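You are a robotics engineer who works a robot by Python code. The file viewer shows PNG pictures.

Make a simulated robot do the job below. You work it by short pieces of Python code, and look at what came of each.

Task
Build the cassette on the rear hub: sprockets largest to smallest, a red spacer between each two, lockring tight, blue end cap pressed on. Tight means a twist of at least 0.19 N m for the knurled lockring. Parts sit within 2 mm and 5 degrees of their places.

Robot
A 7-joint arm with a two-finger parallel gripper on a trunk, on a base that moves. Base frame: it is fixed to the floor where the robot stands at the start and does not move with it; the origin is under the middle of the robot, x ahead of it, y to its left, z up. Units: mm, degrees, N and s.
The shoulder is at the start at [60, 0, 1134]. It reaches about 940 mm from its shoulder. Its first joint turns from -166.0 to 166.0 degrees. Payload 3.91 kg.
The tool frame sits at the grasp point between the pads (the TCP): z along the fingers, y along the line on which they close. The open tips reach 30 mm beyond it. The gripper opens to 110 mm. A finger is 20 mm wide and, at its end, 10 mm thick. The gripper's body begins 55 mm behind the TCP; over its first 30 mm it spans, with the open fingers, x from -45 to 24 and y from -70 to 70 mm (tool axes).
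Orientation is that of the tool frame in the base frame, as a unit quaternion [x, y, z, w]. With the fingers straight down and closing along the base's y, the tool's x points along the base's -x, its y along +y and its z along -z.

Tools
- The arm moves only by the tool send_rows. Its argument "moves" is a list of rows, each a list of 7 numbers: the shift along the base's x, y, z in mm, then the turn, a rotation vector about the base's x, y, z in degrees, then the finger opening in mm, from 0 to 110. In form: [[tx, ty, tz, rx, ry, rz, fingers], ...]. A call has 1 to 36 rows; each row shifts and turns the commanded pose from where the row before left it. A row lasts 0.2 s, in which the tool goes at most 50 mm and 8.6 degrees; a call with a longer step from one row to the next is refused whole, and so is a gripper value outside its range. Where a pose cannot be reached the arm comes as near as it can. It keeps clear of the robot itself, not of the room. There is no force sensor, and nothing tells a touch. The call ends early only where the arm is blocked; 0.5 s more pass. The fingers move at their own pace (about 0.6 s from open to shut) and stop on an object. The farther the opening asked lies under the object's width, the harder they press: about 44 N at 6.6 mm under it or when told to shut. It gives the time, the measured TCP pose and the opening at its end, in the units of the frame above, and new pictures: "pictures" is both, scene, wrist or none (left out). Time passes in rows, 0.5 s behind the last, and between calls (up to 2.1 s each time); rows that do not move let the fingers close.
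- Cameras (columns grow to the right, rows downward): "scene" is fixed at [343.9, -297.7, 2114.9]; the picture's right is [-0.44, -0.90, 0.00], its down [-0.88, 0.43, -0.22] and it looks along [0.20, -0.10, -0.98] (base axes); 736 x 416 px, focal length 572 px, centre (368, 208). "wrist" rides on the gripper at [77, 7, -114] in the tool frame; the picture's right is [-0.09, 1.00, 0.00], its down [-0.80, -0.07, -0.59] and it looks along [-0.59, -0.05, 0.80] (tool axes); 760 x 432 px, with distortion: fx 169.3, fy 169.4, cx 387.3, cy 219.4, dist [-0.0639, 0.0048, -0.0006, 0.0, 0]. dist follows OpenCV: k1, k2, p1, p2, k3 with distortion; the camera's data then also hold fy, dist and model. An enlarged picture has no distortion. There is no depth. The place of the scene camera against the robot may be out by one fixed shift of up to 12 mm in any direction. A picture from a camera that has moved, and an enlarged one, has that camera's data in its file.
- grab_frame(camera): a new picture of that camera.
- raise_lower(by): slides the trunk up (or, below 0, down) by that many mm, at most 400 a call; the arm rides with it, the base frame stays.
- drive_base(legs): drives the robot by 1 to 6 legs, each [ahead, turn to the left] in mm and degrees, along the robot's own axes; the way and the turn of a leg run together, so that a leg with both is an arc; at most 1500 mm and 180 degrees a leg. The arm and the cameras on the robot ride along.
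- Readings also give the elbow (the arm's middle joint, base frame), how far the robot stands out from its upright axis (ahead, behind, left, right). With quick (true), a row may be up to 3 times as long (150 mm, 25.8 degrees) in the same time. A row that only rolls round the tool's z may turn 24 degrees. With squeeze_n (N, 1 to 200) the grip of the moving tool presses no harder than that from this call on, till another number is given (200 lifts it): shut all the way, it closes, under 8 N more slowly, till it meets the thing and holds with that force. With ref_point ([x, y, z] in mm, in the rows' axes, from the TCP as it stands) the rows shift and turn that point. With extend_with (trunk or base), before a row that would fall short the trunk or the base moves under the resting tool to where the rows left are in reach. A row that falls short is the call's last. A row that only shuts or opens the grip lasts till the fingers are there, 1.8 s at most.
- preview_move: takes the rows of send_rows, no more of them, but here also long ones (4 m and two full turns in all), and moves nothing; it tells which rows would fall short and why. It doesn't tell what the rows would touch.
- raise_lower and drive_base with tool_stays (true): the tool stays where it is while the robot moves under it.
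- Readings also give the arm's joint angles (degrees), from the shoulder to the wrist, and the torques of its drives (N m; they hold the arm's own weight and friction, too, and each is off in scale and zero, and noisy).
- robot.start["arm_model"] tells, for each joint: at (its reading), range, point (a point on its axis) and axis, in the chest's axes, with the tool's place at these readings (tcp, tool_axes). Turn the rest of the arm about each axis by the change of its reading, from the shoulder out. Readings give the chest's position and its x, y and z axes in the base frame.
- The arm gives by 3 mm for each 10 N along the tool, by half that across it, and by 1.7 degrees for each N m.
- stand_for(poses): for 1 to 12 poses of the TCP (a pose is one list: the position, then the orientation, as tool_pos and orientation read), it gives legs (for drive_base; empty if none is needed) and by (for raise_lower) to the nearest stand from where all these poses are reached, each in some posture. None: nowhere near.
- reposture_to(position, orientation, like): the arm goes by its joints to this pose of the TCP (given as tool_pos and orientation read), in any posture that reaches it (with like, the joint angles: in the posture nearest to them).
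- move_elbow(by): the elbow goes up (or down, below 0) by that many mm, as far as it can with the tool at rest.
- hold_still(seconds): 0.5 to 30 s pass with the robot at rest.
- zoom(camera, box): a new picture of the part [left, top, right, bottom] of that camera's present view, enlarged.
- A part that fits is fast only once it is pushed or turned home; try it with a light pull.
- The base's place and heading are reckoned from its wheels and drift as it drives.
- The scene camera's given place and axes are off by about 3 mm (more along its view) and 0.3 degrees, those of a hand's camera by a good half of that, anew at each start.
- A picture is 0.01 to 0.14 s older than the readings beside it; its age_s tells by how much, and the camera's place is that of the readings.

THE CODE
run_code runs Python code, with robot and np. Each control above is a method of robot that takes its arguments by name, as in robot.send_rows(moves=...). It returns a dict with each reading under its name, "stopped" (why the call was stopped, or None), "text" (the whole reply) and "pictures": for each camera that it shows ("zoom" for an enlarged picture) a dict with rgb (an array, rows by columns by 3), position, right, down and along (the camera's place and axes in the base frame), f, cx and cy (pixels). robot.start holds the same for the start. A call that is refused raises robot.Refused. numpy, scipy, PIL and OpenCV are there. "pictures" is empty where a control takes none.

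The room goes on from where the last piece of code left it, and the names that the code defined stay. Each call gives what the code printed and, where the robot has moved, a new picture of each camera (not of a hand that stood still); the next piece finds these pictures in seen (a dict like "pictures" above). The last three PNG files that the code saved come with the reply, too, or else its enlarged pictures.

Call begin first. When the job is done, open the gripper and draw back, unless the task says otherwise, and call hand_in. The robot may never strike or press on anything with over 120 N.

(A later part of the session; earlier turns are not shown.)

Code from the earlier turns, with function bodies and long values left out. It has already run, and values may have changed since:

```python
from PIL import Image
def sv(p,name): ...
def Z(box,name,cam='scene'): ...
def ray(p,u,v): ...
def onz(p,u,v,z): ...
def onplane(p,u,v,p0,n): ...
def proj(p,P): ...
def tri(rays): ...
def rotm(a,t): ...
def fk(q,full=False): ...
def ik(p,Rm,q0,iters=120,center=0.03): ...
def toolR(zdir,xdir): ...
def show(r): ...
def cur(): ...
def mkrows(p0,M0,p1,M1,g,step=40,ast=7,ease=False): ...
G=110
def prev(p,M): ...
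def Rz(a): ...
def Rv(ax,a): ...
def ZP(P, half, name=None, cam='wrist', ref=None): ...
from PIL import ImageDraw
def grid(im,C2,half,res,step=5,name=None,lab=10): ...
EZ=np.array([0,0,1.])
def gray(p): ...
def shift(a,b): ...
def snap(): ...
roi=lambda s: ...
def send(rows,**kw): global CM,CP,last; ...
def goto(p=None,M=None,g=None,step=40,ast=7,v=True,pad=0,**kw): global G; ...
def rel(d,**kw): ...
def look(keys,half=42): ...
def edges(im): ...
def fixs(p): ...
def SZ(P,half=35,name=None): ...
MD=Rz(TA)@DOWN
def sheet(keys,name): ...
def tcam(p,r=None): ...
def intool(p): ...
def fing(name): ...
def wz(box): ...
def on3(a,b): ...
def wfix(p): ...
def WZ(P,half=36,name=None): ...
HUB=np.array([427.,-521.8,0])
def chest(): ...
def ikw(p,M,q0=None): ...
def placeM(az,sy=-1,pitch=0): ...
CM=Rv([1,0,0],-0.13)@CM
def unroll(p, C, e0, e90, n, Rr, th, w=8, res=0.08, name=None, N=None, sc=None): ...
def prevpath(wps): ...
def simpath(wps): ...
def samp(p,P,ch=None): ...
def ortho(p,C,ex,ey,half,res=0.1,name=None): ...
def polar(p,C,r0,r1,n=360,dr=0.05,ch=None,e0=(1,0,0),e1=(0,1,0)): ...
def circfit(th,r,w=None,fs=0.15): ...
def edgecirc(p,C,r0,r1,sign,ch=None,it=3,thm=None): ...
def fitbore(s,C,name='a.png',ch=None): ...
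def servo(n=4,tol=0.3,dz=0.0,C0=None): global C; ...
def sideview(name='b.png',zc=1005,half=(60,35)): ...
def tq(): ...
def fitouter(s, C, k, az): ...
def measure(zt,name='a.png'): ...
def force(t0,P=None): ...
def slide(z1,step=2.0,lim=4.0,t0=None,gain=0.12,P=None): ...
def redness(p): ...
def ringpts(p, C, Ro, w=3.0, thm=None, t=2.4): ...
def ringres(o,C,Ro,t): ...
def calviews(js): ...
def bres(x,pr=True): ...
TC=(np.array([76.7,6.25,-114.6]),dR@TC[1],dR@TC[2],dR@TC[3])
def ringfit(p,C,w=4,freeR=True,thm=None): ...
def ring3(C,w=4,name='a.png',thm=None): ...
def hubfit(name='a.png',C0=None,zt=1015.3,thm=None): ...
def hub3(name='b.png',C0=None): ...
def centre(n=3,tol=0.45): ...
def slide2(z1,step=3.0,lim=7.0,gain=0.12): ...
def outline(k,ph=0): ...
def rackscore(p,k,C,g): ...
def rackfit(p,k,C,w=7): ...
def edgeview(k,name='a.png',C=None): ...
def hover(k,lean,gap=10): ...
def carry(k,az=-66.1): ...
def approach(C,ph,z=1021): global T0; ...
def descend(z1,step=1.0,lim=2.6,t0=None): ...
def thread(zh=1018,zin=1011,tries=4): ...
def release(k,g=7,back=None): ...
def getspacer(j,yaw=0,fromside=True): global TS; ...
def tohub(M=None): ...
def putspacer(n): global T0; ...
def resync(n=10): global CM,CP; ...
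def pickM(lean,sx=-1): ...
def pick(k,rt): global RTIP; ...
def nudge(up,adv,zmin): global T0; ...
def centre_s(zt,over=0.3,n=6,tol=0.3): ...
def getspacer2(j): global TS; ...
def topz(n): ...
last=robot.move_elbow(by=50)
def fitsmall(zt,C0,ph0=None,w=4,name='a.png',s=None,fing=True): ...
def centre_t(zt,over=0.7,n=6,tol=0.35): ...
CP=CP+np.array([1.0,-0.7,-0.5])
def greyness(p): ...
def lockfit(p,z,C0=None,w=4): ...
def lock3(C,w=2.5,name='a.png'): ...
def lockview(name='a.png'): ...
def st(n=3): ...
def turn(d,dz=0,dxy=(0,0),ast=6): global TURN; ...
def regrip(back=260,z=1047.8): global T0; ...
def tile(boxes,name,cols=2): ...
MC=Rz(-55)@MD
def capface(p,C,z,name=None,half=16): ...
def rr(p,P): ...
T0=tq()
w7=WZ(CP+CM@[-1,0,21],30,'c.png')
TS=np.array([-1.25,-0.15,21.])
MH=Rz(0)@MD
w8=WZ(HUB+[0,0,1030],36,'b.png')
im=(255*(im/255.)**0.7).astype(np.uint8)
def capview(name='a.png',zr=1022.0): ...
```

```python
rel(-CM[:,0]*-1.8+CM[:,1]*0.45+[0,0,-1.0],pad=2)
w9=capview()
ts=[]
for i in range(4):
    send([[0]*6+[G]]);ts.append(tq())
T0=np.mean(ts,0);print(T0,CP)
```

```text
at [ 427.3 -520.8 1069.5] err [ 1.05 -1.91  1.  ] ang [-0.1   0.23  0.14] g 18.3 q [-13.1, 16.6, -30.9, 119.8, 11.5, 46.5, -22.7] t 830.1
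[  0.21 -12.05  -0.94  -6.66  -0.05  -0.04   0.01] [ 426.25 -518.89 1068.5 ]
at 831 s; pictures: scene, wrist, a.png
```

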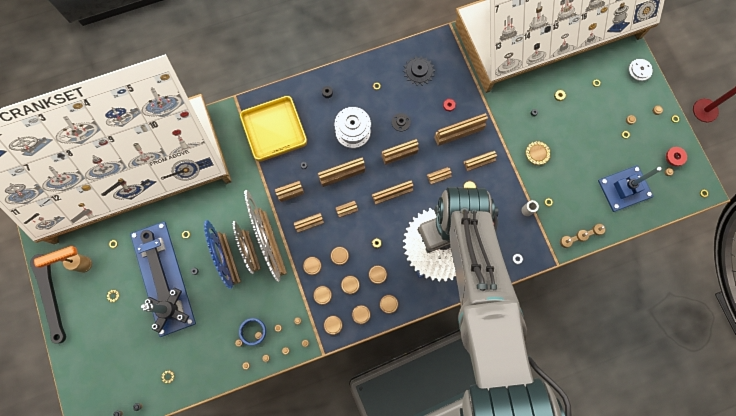

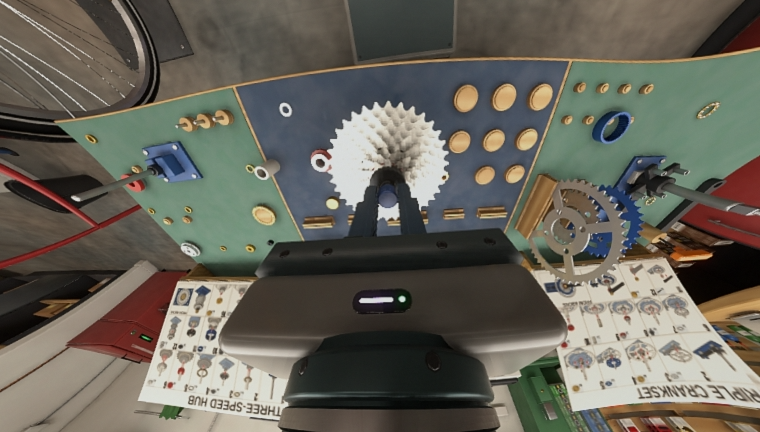

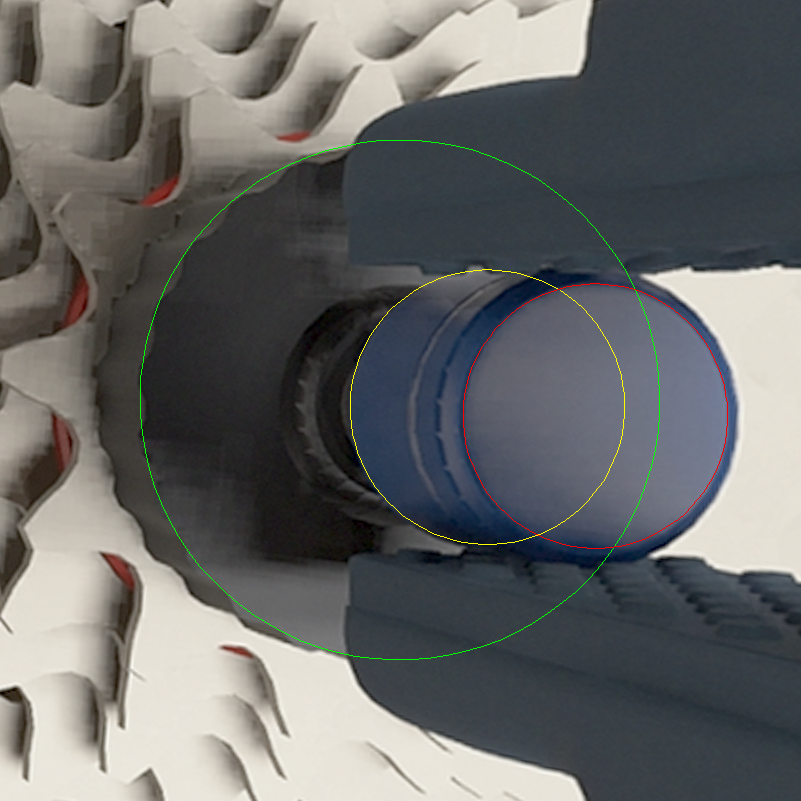

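```python
rel([0,-0.3,0],v=False)
def dstep(dz):
    rel([0,0,-dz],v=False);F=force(T0,CP+CM@[0,0,32]);p1,M1=cur()
    print('z %.1f'%CP[2],'read',p1,'F',F,'g',last['grip_width']);return F
for i in range(13):
    F=dstep(1.0)
    if F[2]>7:break
w9=capview()
```

```text
z 1067.5 read [ 427.3 -519.8 1068. ] F [-0.3  -0.09  1.21] g 18.3
z 1066.5 read [ 425.5 -520.7 1067. ] F [-0.08 -0.04  0.16] g 18.3
z 1065.5 read [ 425.3 -522.4 1066.2] F [-0.5  -0.01  0.81] g 18.3
z 1064.5 read [ 428.  -520.7 1065.4] F [-0.46  0.    0.08] g 18.3
z 1063.5 read [ 426.5 -520.8 1064. ] F [-0.35  0.18  0.9 ] g 18.3
z 1062.5 read [ 426.7 -520.7 1063.7] F [ 0.18 -0.19  2.66] g 18.3
z 1061.5 read [ 426.7 -520.8 1063.6] F [-0.32 -0.64  3.41] g 18.3
z 1060.5 read [ 427.3 -521.2 1063.2] F [-0.02 -0.84  5.72] g 18.3
z 1059.5 read [ 427.4 -521.3 1063.1] F [ 0.11 -0.73  5.24] g 18.3
z 1058.5 read [ 427.4 -521.3 1059.7] F [ 1.66 -1.38 -0.44] g 18.3
z 1057.5 read [ 426.3 -520.7 1059. ] F [ 1.83 -1.14  1.6 ] g 18.3
z 1056.5 read [ 426.4 -521.4 1057.3] F [ 1.91 -1.25  2.25] g 18.3
z 1055.5 read [ 427.1 -520.8 1057.3] F [ 2.04 -1.03  2.89] g 18.3
at 838 s; pictures: scene, wrist, a.png
```

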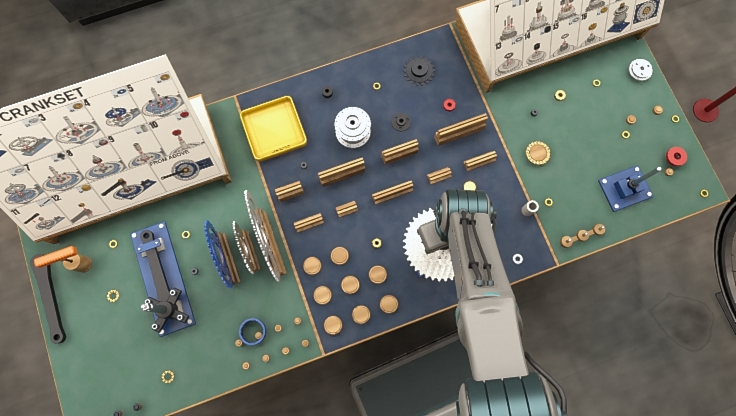

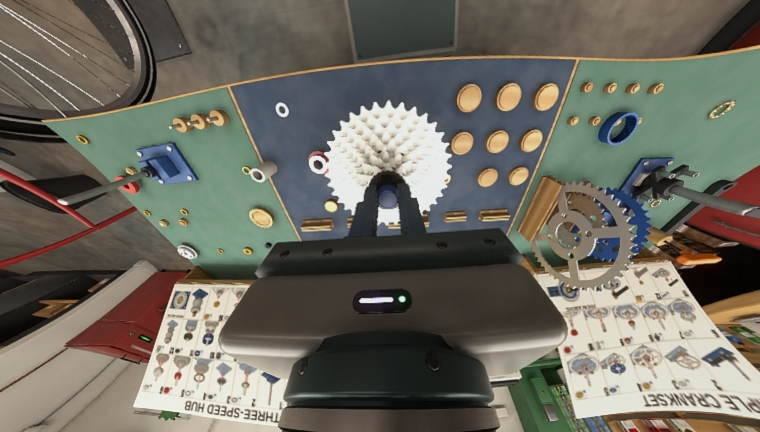

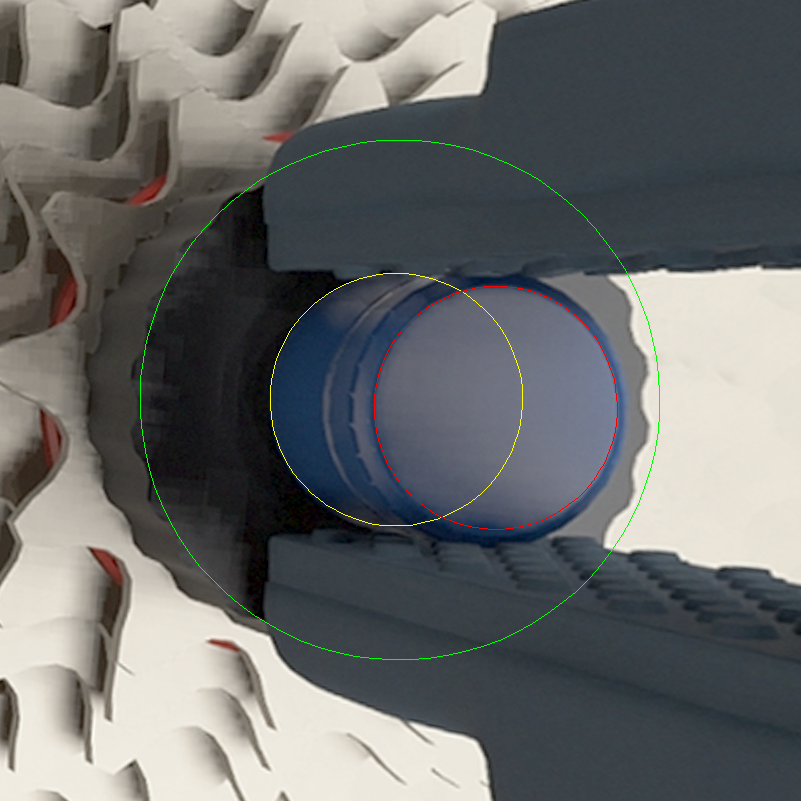

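```python
for i in range(10):
    F=dstep(1.0)
    if F[2]>18:break
st(3)
w9=capview()
```

```text
z 1054.5 read [ 427.1 -520.8 1057.3] F [ 1.98 -0.78  6.66] g 18.3
z 1053.5 read [ 427.1 -520.8 1057.3] F [ 1.8  -0.79  9.18] g 18.3
z 1052.5 read [ 427.1 -520.8 1057.3] F [ 1.89 -1.14 11.55] g 18.3
z 1051.5 read [ 427.1 -520.9 1057.3] F [ 1.26 -0.53 13.63] g 18.3
z 1050.5 read [ 426.8 -521.5 1055.4] F [ 1.68 -0.19 14.03] g 18.1
z 1049.5 read [ 426.7 -521.5 1055. ] F [ 2.24 -1.17 13.64] g 18.4
z 1048.5 read [ 426.7 -521.5 1055. ] F [ 1.09 -0.78 16.24] g 18.3
z 1047.5 read [ 426.7 -521.5 1055. ] F [ 1.27 -0.44 18.32] g 18.3
p [ 426.73 -521.5  1055.  ] err [ 0.48 -2.31  7.5 ] ang [-0.01 -0.23  0.14] dT [-0.1   6.    1.06  5.7  -0.11  0.4  -0.02] F [ 1.68 -0.46 17.34] g 18.3 q7 -23.9
at 842 s; pictures: scene, wrist, a.png
```

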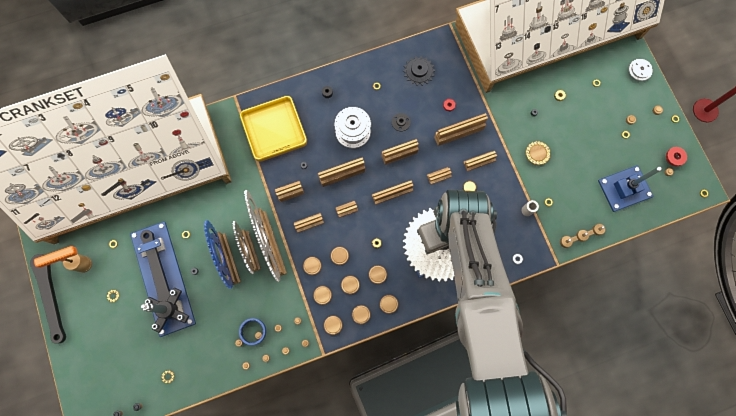

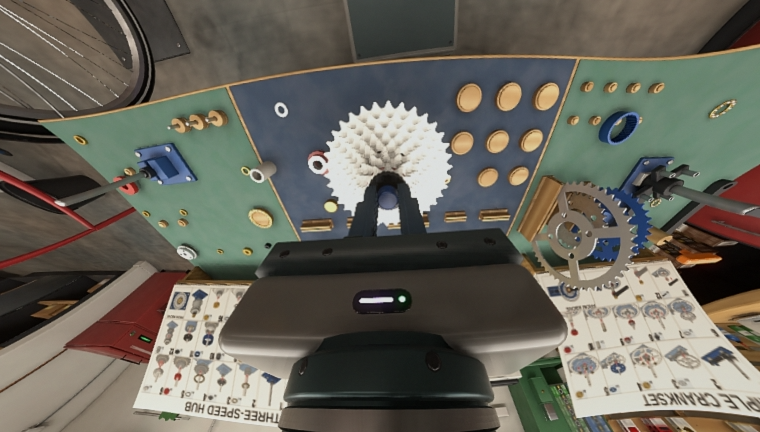

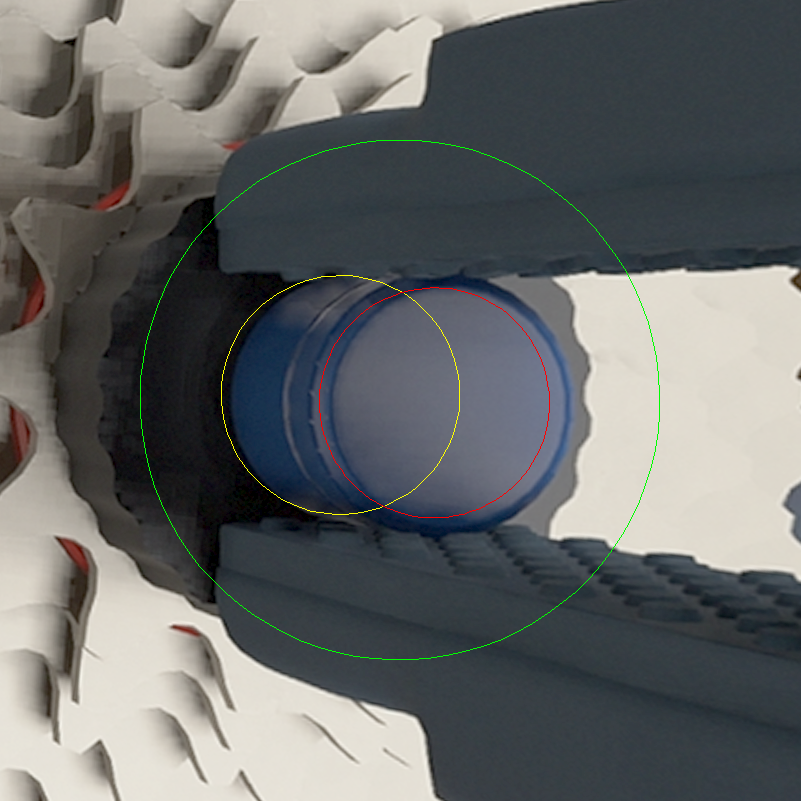

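```python
rel([0,0,6.0],step=3,v=False);st(2)
for i in range(4):
    F=dstep(-1.0)
    if F[2]<-5:break
w9=capview()
```

```text
p [ 427.  -521.6 1055.2] err [ 0.75 -2.41  1.7 ] ang [-0.12 -0.11  0.26] dT [ 0.    1.16  0.21  2.29 -0.14  0.72 -0.01] F [ 3.15 -0.84  2.79] g 18.3 q7 -23.7
z 1054.5 read [ 427.1 -521.6 1055.2] F [ 3.34 -0.66 -2.04] g 18.3
z 1055.5 read [ 427.1 -521.6 1055.2] F [ 3.36 -0.67 -3.59] g 18.3
z 1056.5 read [ 427.1 -521.6 1055.2] F [ 3.18 -1.16 -2.57] g 18.3
z 1057.5 read [ 427.1 -521.6 1055.2] F [ 3.35 -0.95 -5.73] g 18.3
at 845 s; pictures: scene, wrist, a.png
```

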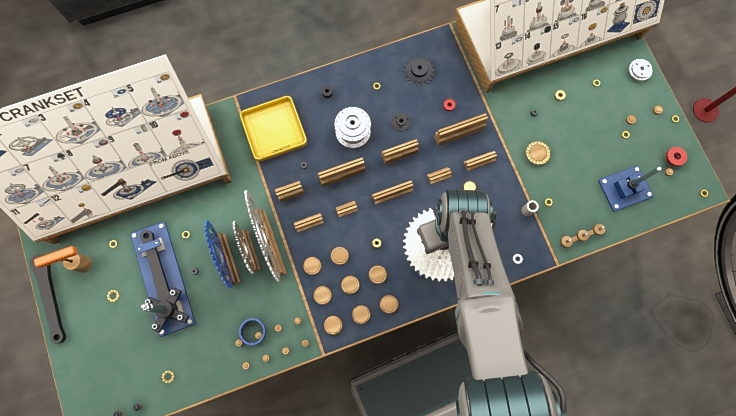

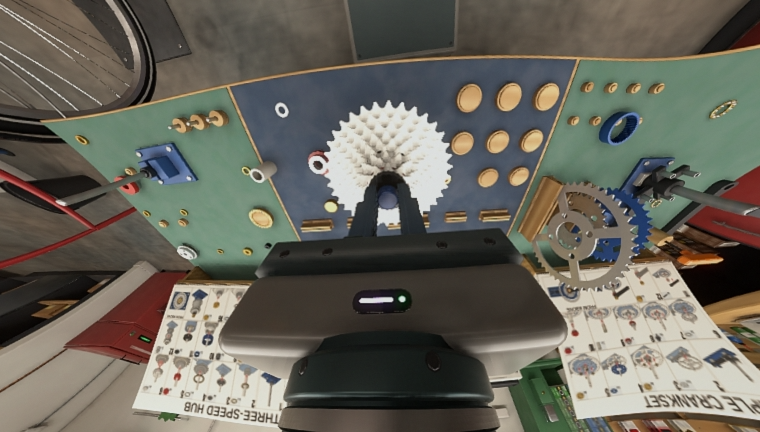

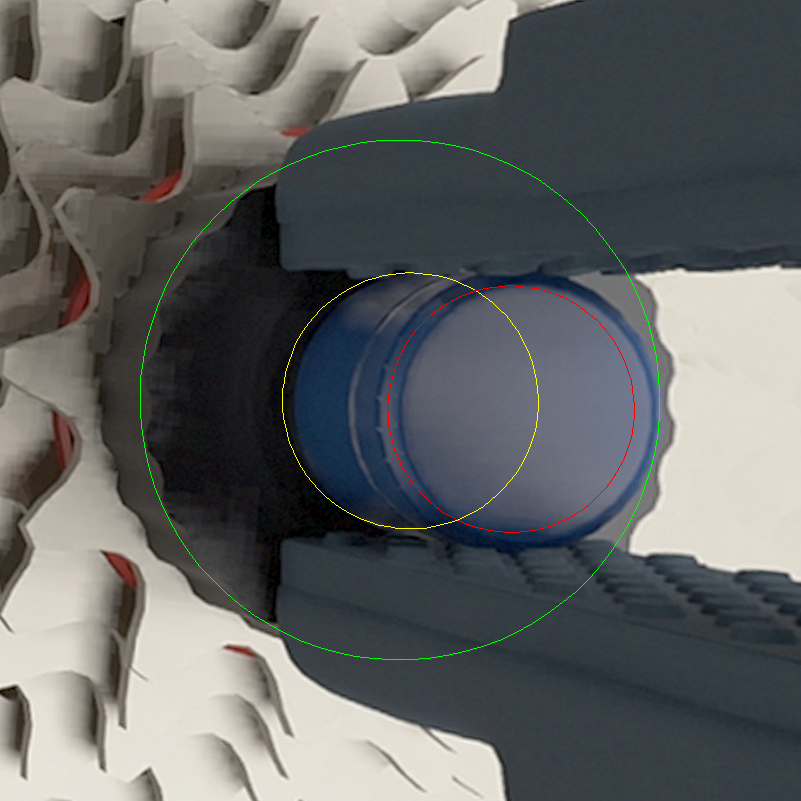

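```python
rel([0,0,-3.0],v=False)
goto(g=36,pad=3)
goto([426.6,-519.4,1075],step=10,pad=2)
p=WZ(HUB+[0,0,1028],30,'b.png')
im=ortho(p,HUB+[0,0,1022],[1,0,0],[0,1,0],30,0.075);im=(255*(im/255.)**0.6).astype(np.uint8);grid(im,HUB[:2],30,0.075,name='a.png')
print(capface(p,HUB[:2],1035))
```

```text
at [ 426.3 -520.  1055.7] err [ 0.05 -0.81  1.2 ] ang [-0.11  0.12  0.03] g 36.0 q [-12.2, 17.9, -30.1, 120.9, 12.6, 44.3, -23.6] t 846.4
at [ 427.1 -519.7 1074.6] err [ 0.5 -0.3 -0.4] ang [-0.11  0.12  0.03] g 36.2 q [-13.1, 15.7, -30.8, 119.6, 10.6, 47.3, -21.9] t 847.5
(array([ 429.59, -520.46, 1035.  ]), 15.411421203613282, 16.947424316406252)
at 848 s; pictures: scene, wrist, b.png, a.png
```

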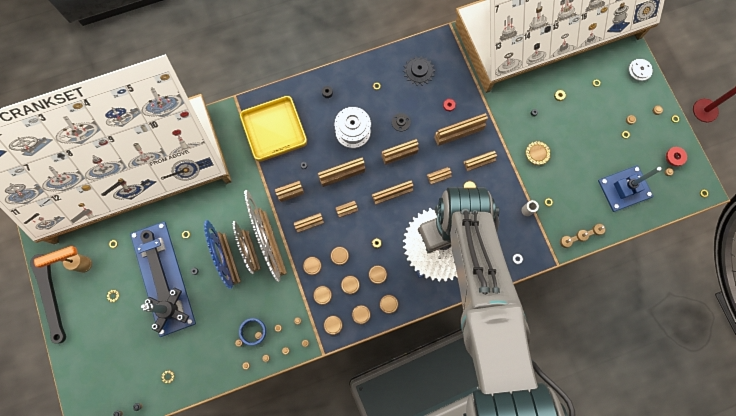

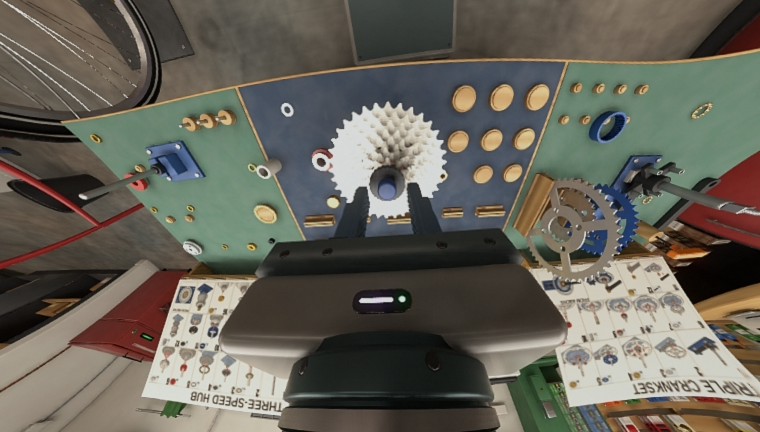

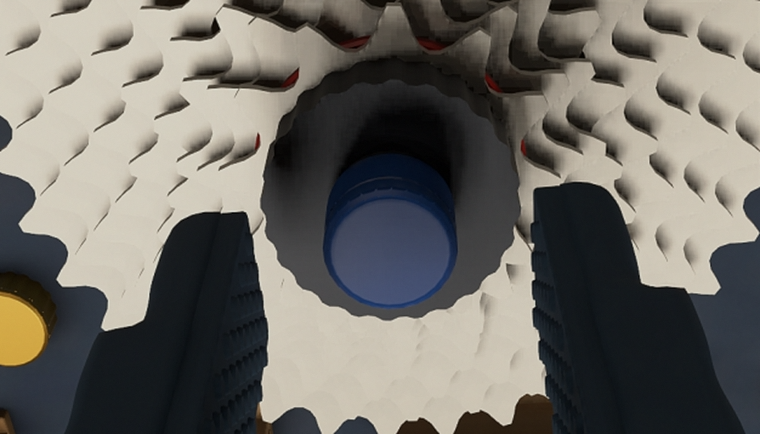

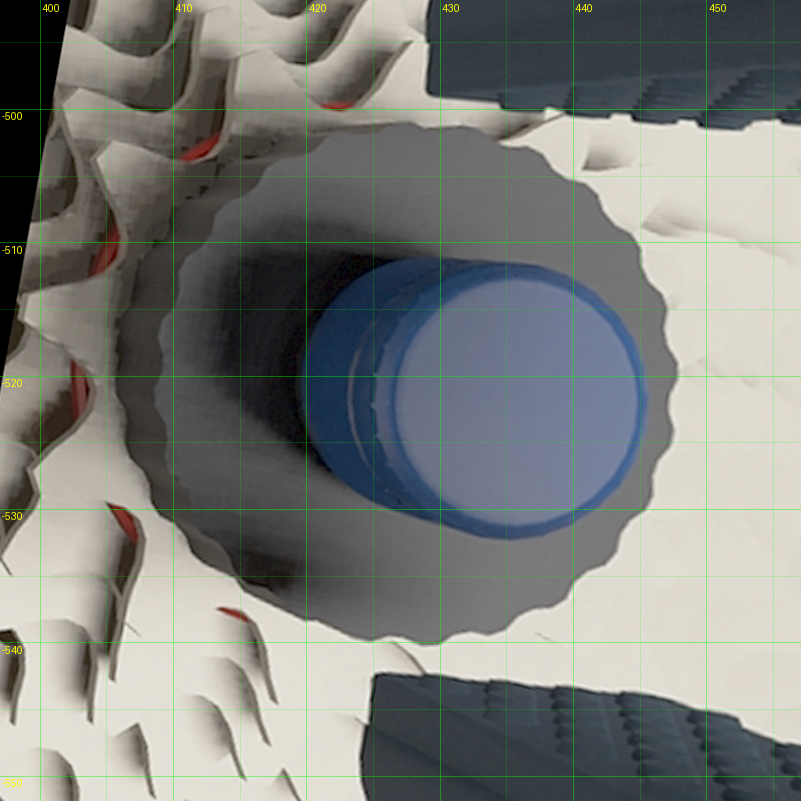

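```python
PREV=p
goto(g=0,squeeze_n=30,pad=4)
goto([427.0,-519.8,1069],step=5,pad=1)
ts=[]
for i in range(3):
    send([[0]*6+[G]]);ts.append(tq())
T0=np.mean(ts,0)
for i in range(16):
    F=dstep(1.5)
    if F[2]>38:break
st(3)
p=WZ(HUB+[0,0,1030],30,'b.png')
goto([426.6,-519.4,1075],step=6,pad=1)
goto(g=36,pad=3)
p=WZ(HUB+[0,0,1028],30)
im=ortho(p,HUB+[0,0,1022],[1,0,0],[0,1,0],30,0.075);im=(255*(im/255.)**0.6).astype(np.uint8);grid(im,HUB[:2],30,0.075,name='a.png')
```

```text
at [ 427.  -519.8 1074.5] err [ 0.4 -0.4 -0.5] ang [-0.22  0.13  0.03] g 0.5 q [-13.1, 15.7, -30.7, 119.6, 10.6, 47.3, -21.9] t 849.7
at [ 428.4 -521.2 1070. ] err [ 1.4 -1.4  1. ] ang [-0.11  0.12  0.03] g 0.5 q [-12.7, 16.4, -30.5, 119.8, 11.2, 46.6, -22.4] t 850.4
z 1067.5 read [ 428.3 -521.2 1070. ] F [0.72 1.54 3.28] g 0.5
z 1066.0 read [ 428.2 -521.3 1070. ] F [0.18 1.59 7.06] g 0.6
z 1064.5 read [ 428.1 -521.3 1070. ] F [ 0.47  1.84 10.89] g 0.6
z 1063.0 read [ 428.2 -521.3 1069.9] F [-1.65  1.15 12.3 ] g 0.6
z 1061.5 read [ 428.2 -521.3 1069.9] F [-2.82  1.25 17.71] g 0.5
z 1060.0 read [ 428.3 -521.3 1069.9] F [-2.98  1.28 20.5 ] g 0.5
z 1058.5 read [ 428.2 -521.3 1069.9] F [-3.34  1.47 24.71] g 0.5
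z 1057.0 read [ 428.2 -521.3 1069.9] F [-1.54  1.36 27.19] g 0.5
z 1055.5 read [ 428.2 -521.4 1069.9] F [-4.01  2.11 34.44] g 0.5
z 1054.0 read [ 428.2 -521.3 1069.9] F [-3.78  2.26 37.49] g 0.5
z 1052.5 read [ 428.2 -521.3 1069.9] F [-1.99  1.84 41.76] g 0.5
p [ 428.2  -521.37 1069.9 ] err [ 1.2  -1.57 17.4 ] ang [-0.14 -0.45 -0.09] dT [ 0.25 14.27  1.51 10.3  -0.14 -0.6  -0.  ] F [-2.2   1.69 40.41] g 0.5 q7 -22.8
at [ 426.4 -521.  1074.9] err [-0.2 -1.6 -0.1] ang [-0.23  0.01  0.14] g 0.5 q [-12.7, 15.7, -30.4, 119.7, 10.5, 47.2, -21.8] t 857.9
at [ 426.4 -522.  1075.8] err [-0.2 -2.6  0.8] ang [-0.23  0.01  0.14] g 36.6 q [-12.6, 15.7, -30.4, 119.6, 10.5, 47.3, -21.9] t 859.0
at 859 s; pictures: scene, wrist, b.png, a.png
```

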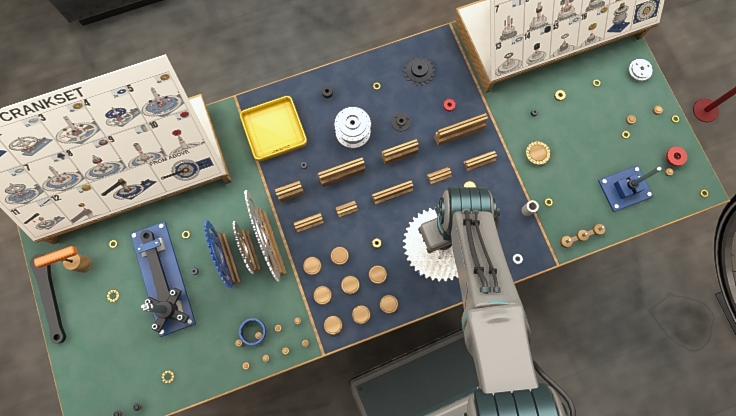

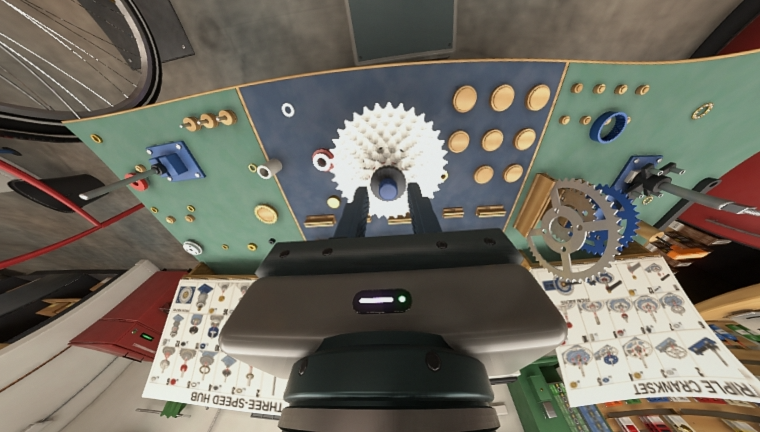

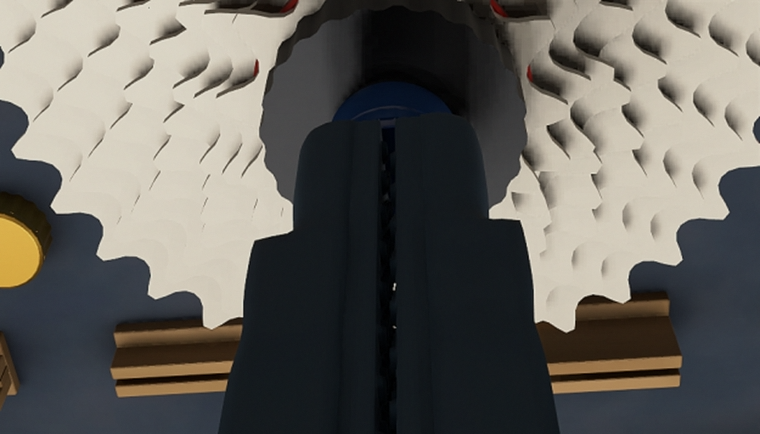

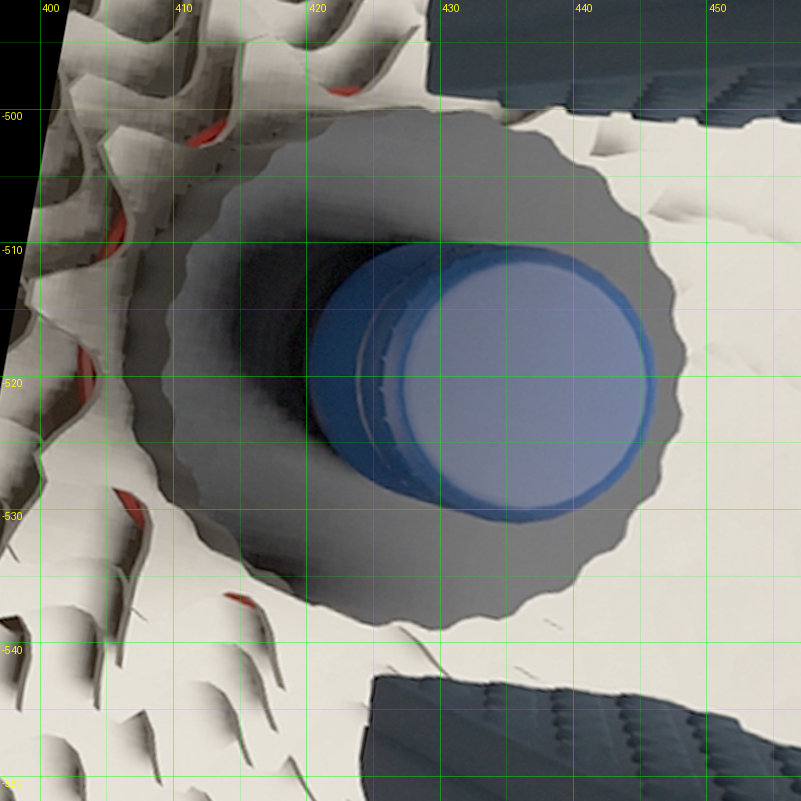

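```python
MP=placeM(-66.1,-1);print(MP)
PV=HUB+[0,0,1021]-MP[:,2]*115;print(PV,'cam',PV+MP@TC[0])
goto(CP+[0,0,50],g=8,v=False)
wps=[(PV+[0,0,110],MH),(PV+[0,0,110],MP),(PV,MP)]
simpath(wps);prevpath(wps)
```

```text
[[-0.91 -0.    0.41]
 [-0.41  0.   -0.91]
 [ 0.   -1.   -0.  ]]
[ 380.41 -416.66 1021.  ] cam [ 263.86 -342.96 1014.75]
[-16.   9. -31. 118.   6.  54. -15.] 0.0 0.0
[-18.   7. -30. 120.   4.  54. -12.] 0.0 0.0
[-20.   5. -29. 122.   3.  54.  -8.] 0.0 0.0
[-22.   4. -28. 123.   2.  54.  -5.] 0.0 0.0
[-24.   2. -27. 125.   1.  54.  -1.] 0.0 0.0
[-26.   0. -25. 126.   0.  54.   2.] 0.0 0.0
[-30.  -0. -21. 128. -19.  52.  20.] 0.0 0.0
[-34.   1. -17. 131. -37.  55.  36.] 0.0 0.0
[-38.   5. -13. 133. -52.  61.  49.] 0.0 0.0
[-42.  10. -12. 136. -64.  69.  60.] 0.0 0.0
[-46.  17. -12. 139. -73.  78.  68.] 0.0 0.0
[-51.  26. -15. 142. -79.  86.  76.] 0.0 0.0
[-52.  29. -17. 142. -79.  84.  79.] 0.0 0.0
[-54.  33. -19. 141. -78.  81.  81.] 0.0 0.0
[-55.  37. -20. 141. -77.  79.  84.] 0.0 0.0
[-56.  41. -21. 140. -77.  77.  86.] 0.0 0.0
[-57.  45. -22. 139. -76.  75.  88.] 0.0 0.0
[-58.  49. -23. 138. -75.  73.  90.] 0.0 0.0
every row is in reach
at 860 s; pictures: scene, wrist
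```

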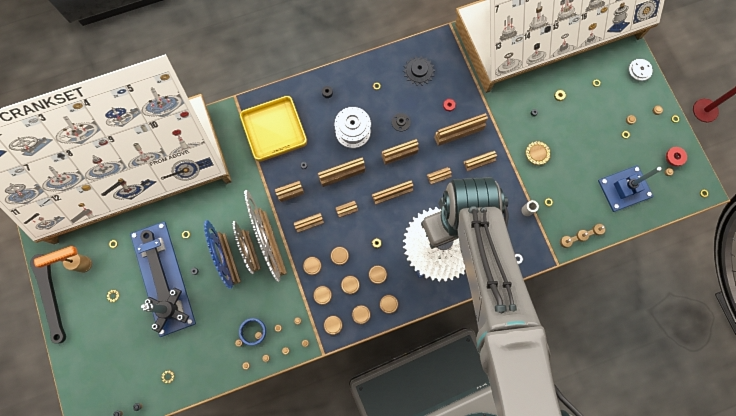

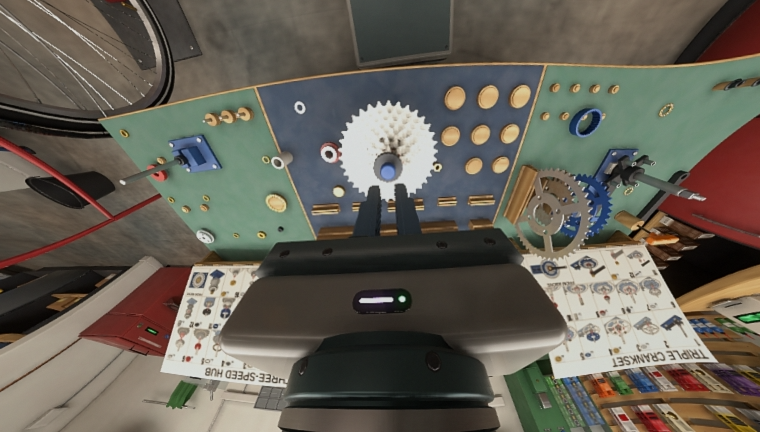

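```python
goto(PV+[0,0,110],MH,v=False)
goto(PV+[0,0,110],MP,v=False)
goto(PV+[0,0,10],MP,step=20,pad=2)
E=sideview('b.png',1010,(60,38))
E=WZ(HUB+[0,0,1024],20)
d=E['position']-(HUB+[0,0,1024]);d[2]=0;d/=np.linalg.norm(d);ex=np.cross(EZ,d)
im=ortho(E,HUB+[0,0,1024],ex,EZ,(28,20),0.05);im=(255*(im/255.)**0.6).astype(np.uint8);grid(im,(0,1024),(28,20),0.05,name='a.png');print(E['position'])
```

```text
at [ 380.1 -417.7 1029.9] err [-0.31 -1.04 -1.1 ] ang [-0.11 -0.27 -0.15] g 9.0 q [-48.6, 44.9, -13.0, 138.9, -78.0, 80.7, 91.3] t 865.8
[ 263.86 -342.96 1024.75]
at 866 s; pictures: scene, wrist, b.png, a.png
```

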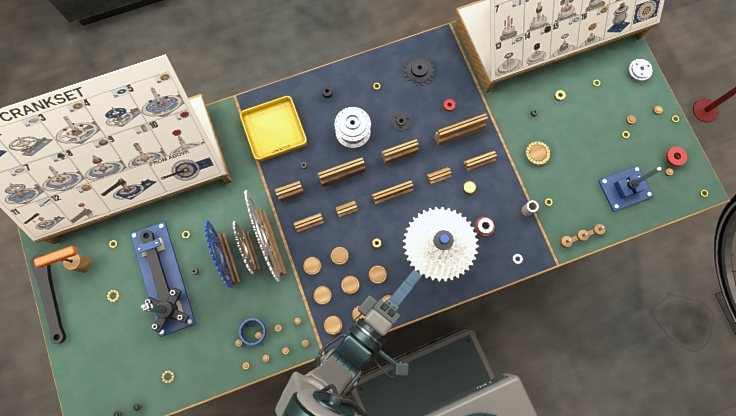

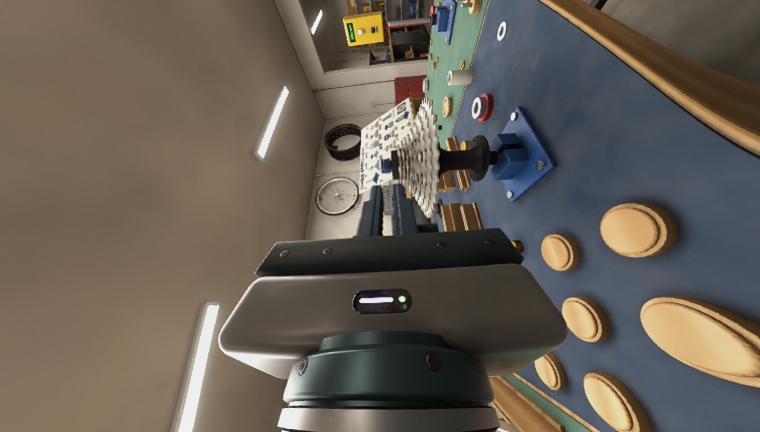

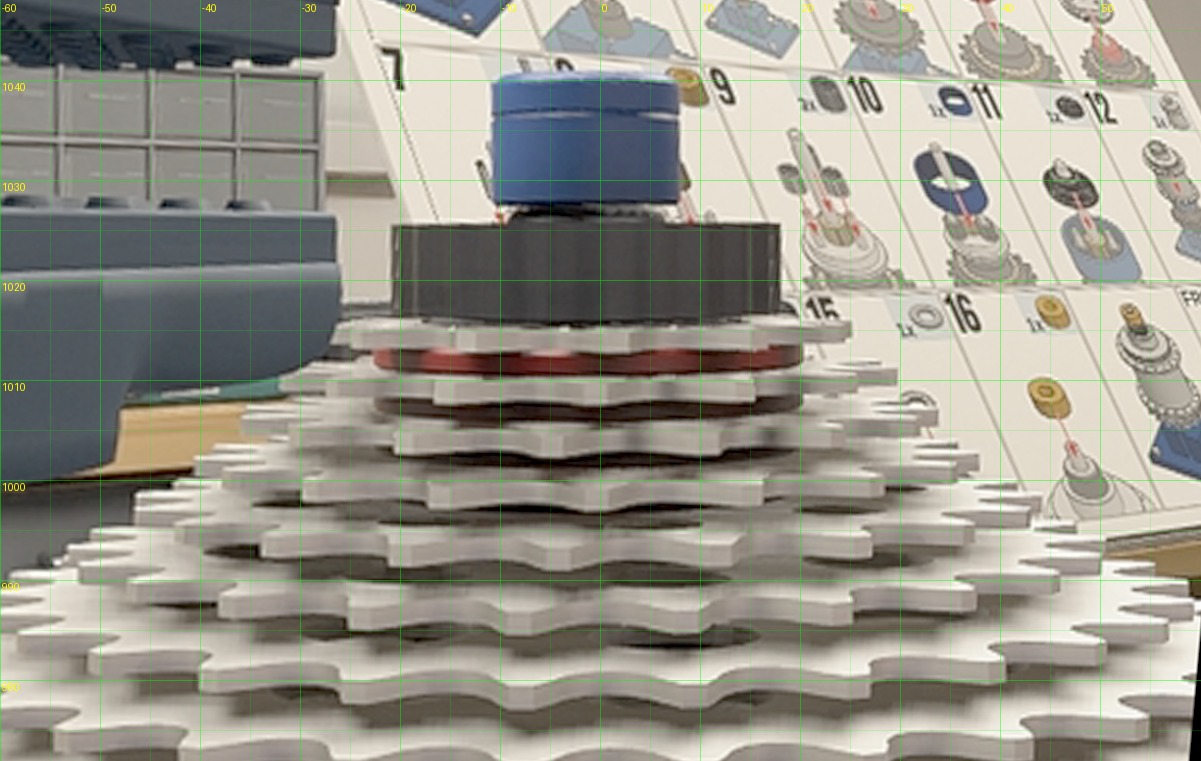

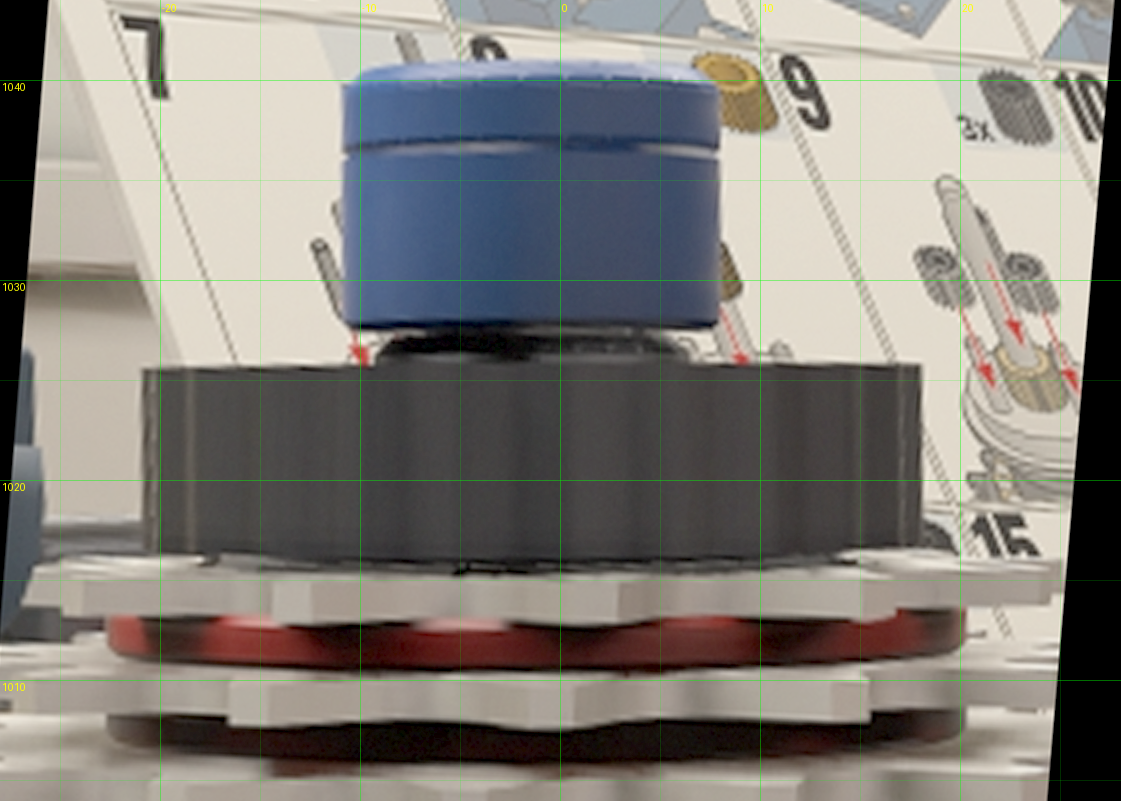

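```python
goto(CP-MP[:,2]*30,MP,step=20,v=False)
goto(CP+[0,0,120],MP,v=False)
goto([330,-400,1200],MH,v=False)
goto(g=100,pad=4)
robot.hold_still(seconds=2)
now=robot.grab_frame(camera='scene')['pictures']['scene']['rgb'];s0=robot.start['pictures']['scene']['rgb']
I=np.vstack([s0,now]);Image.fromarray(I).resize((1104,1248),Image.LANCZOS).save('a.png')
SZ(HUB+[0,0,1020],35,'b.png');
```

```text
at [ 332.5 -402.6 1199.2] err [ 2.5 -2.6 -0.8] ang [-0.11  0.12  0.14] g 99.8 q [-42.2, -14.5, -32.9, 125.7, -8.6, 66.9, 15.7] t 872.4
at 874 s; pictures: scene, wrist, a.png, b.png
```

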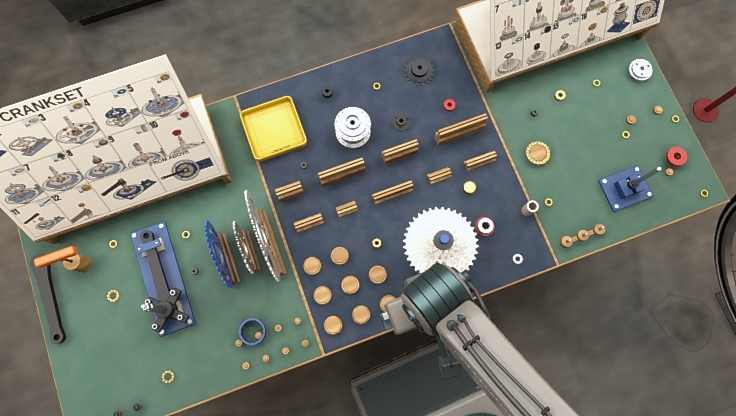

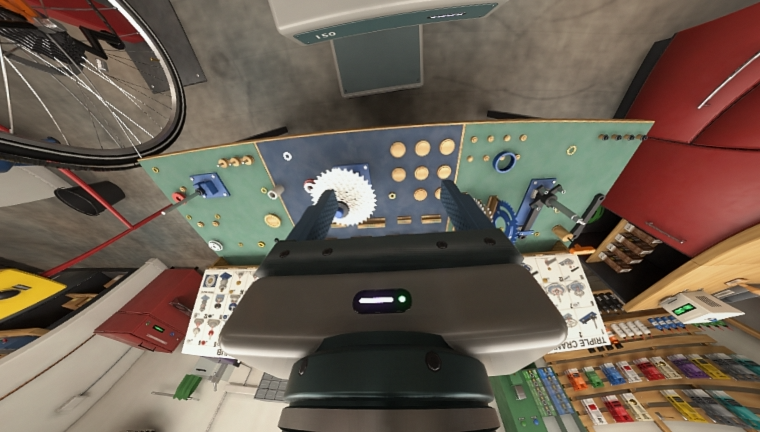

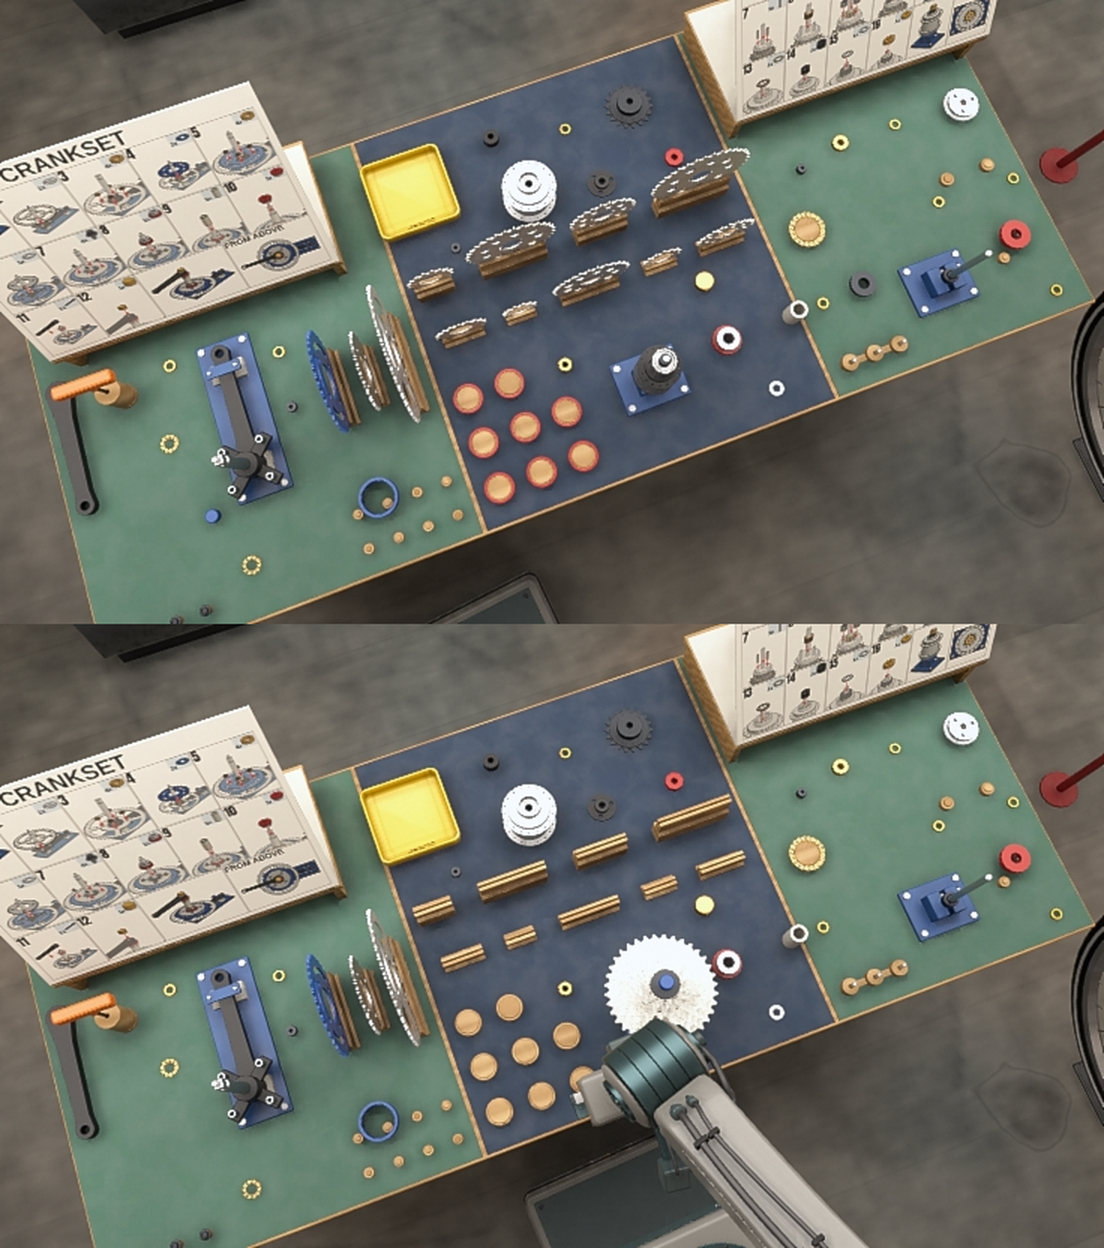

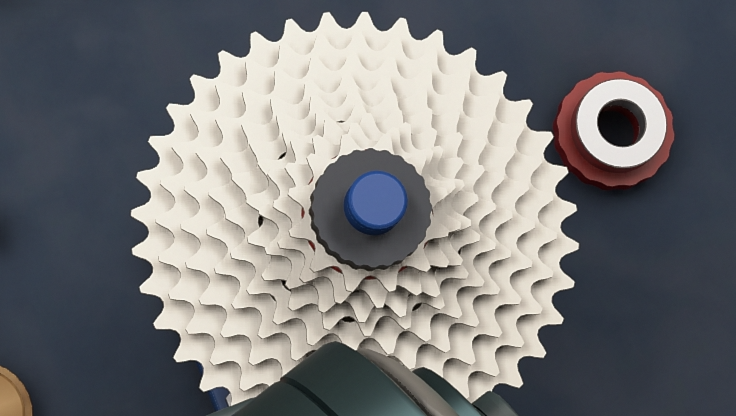

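Request:
hand_in()

```text
Handed in.
```

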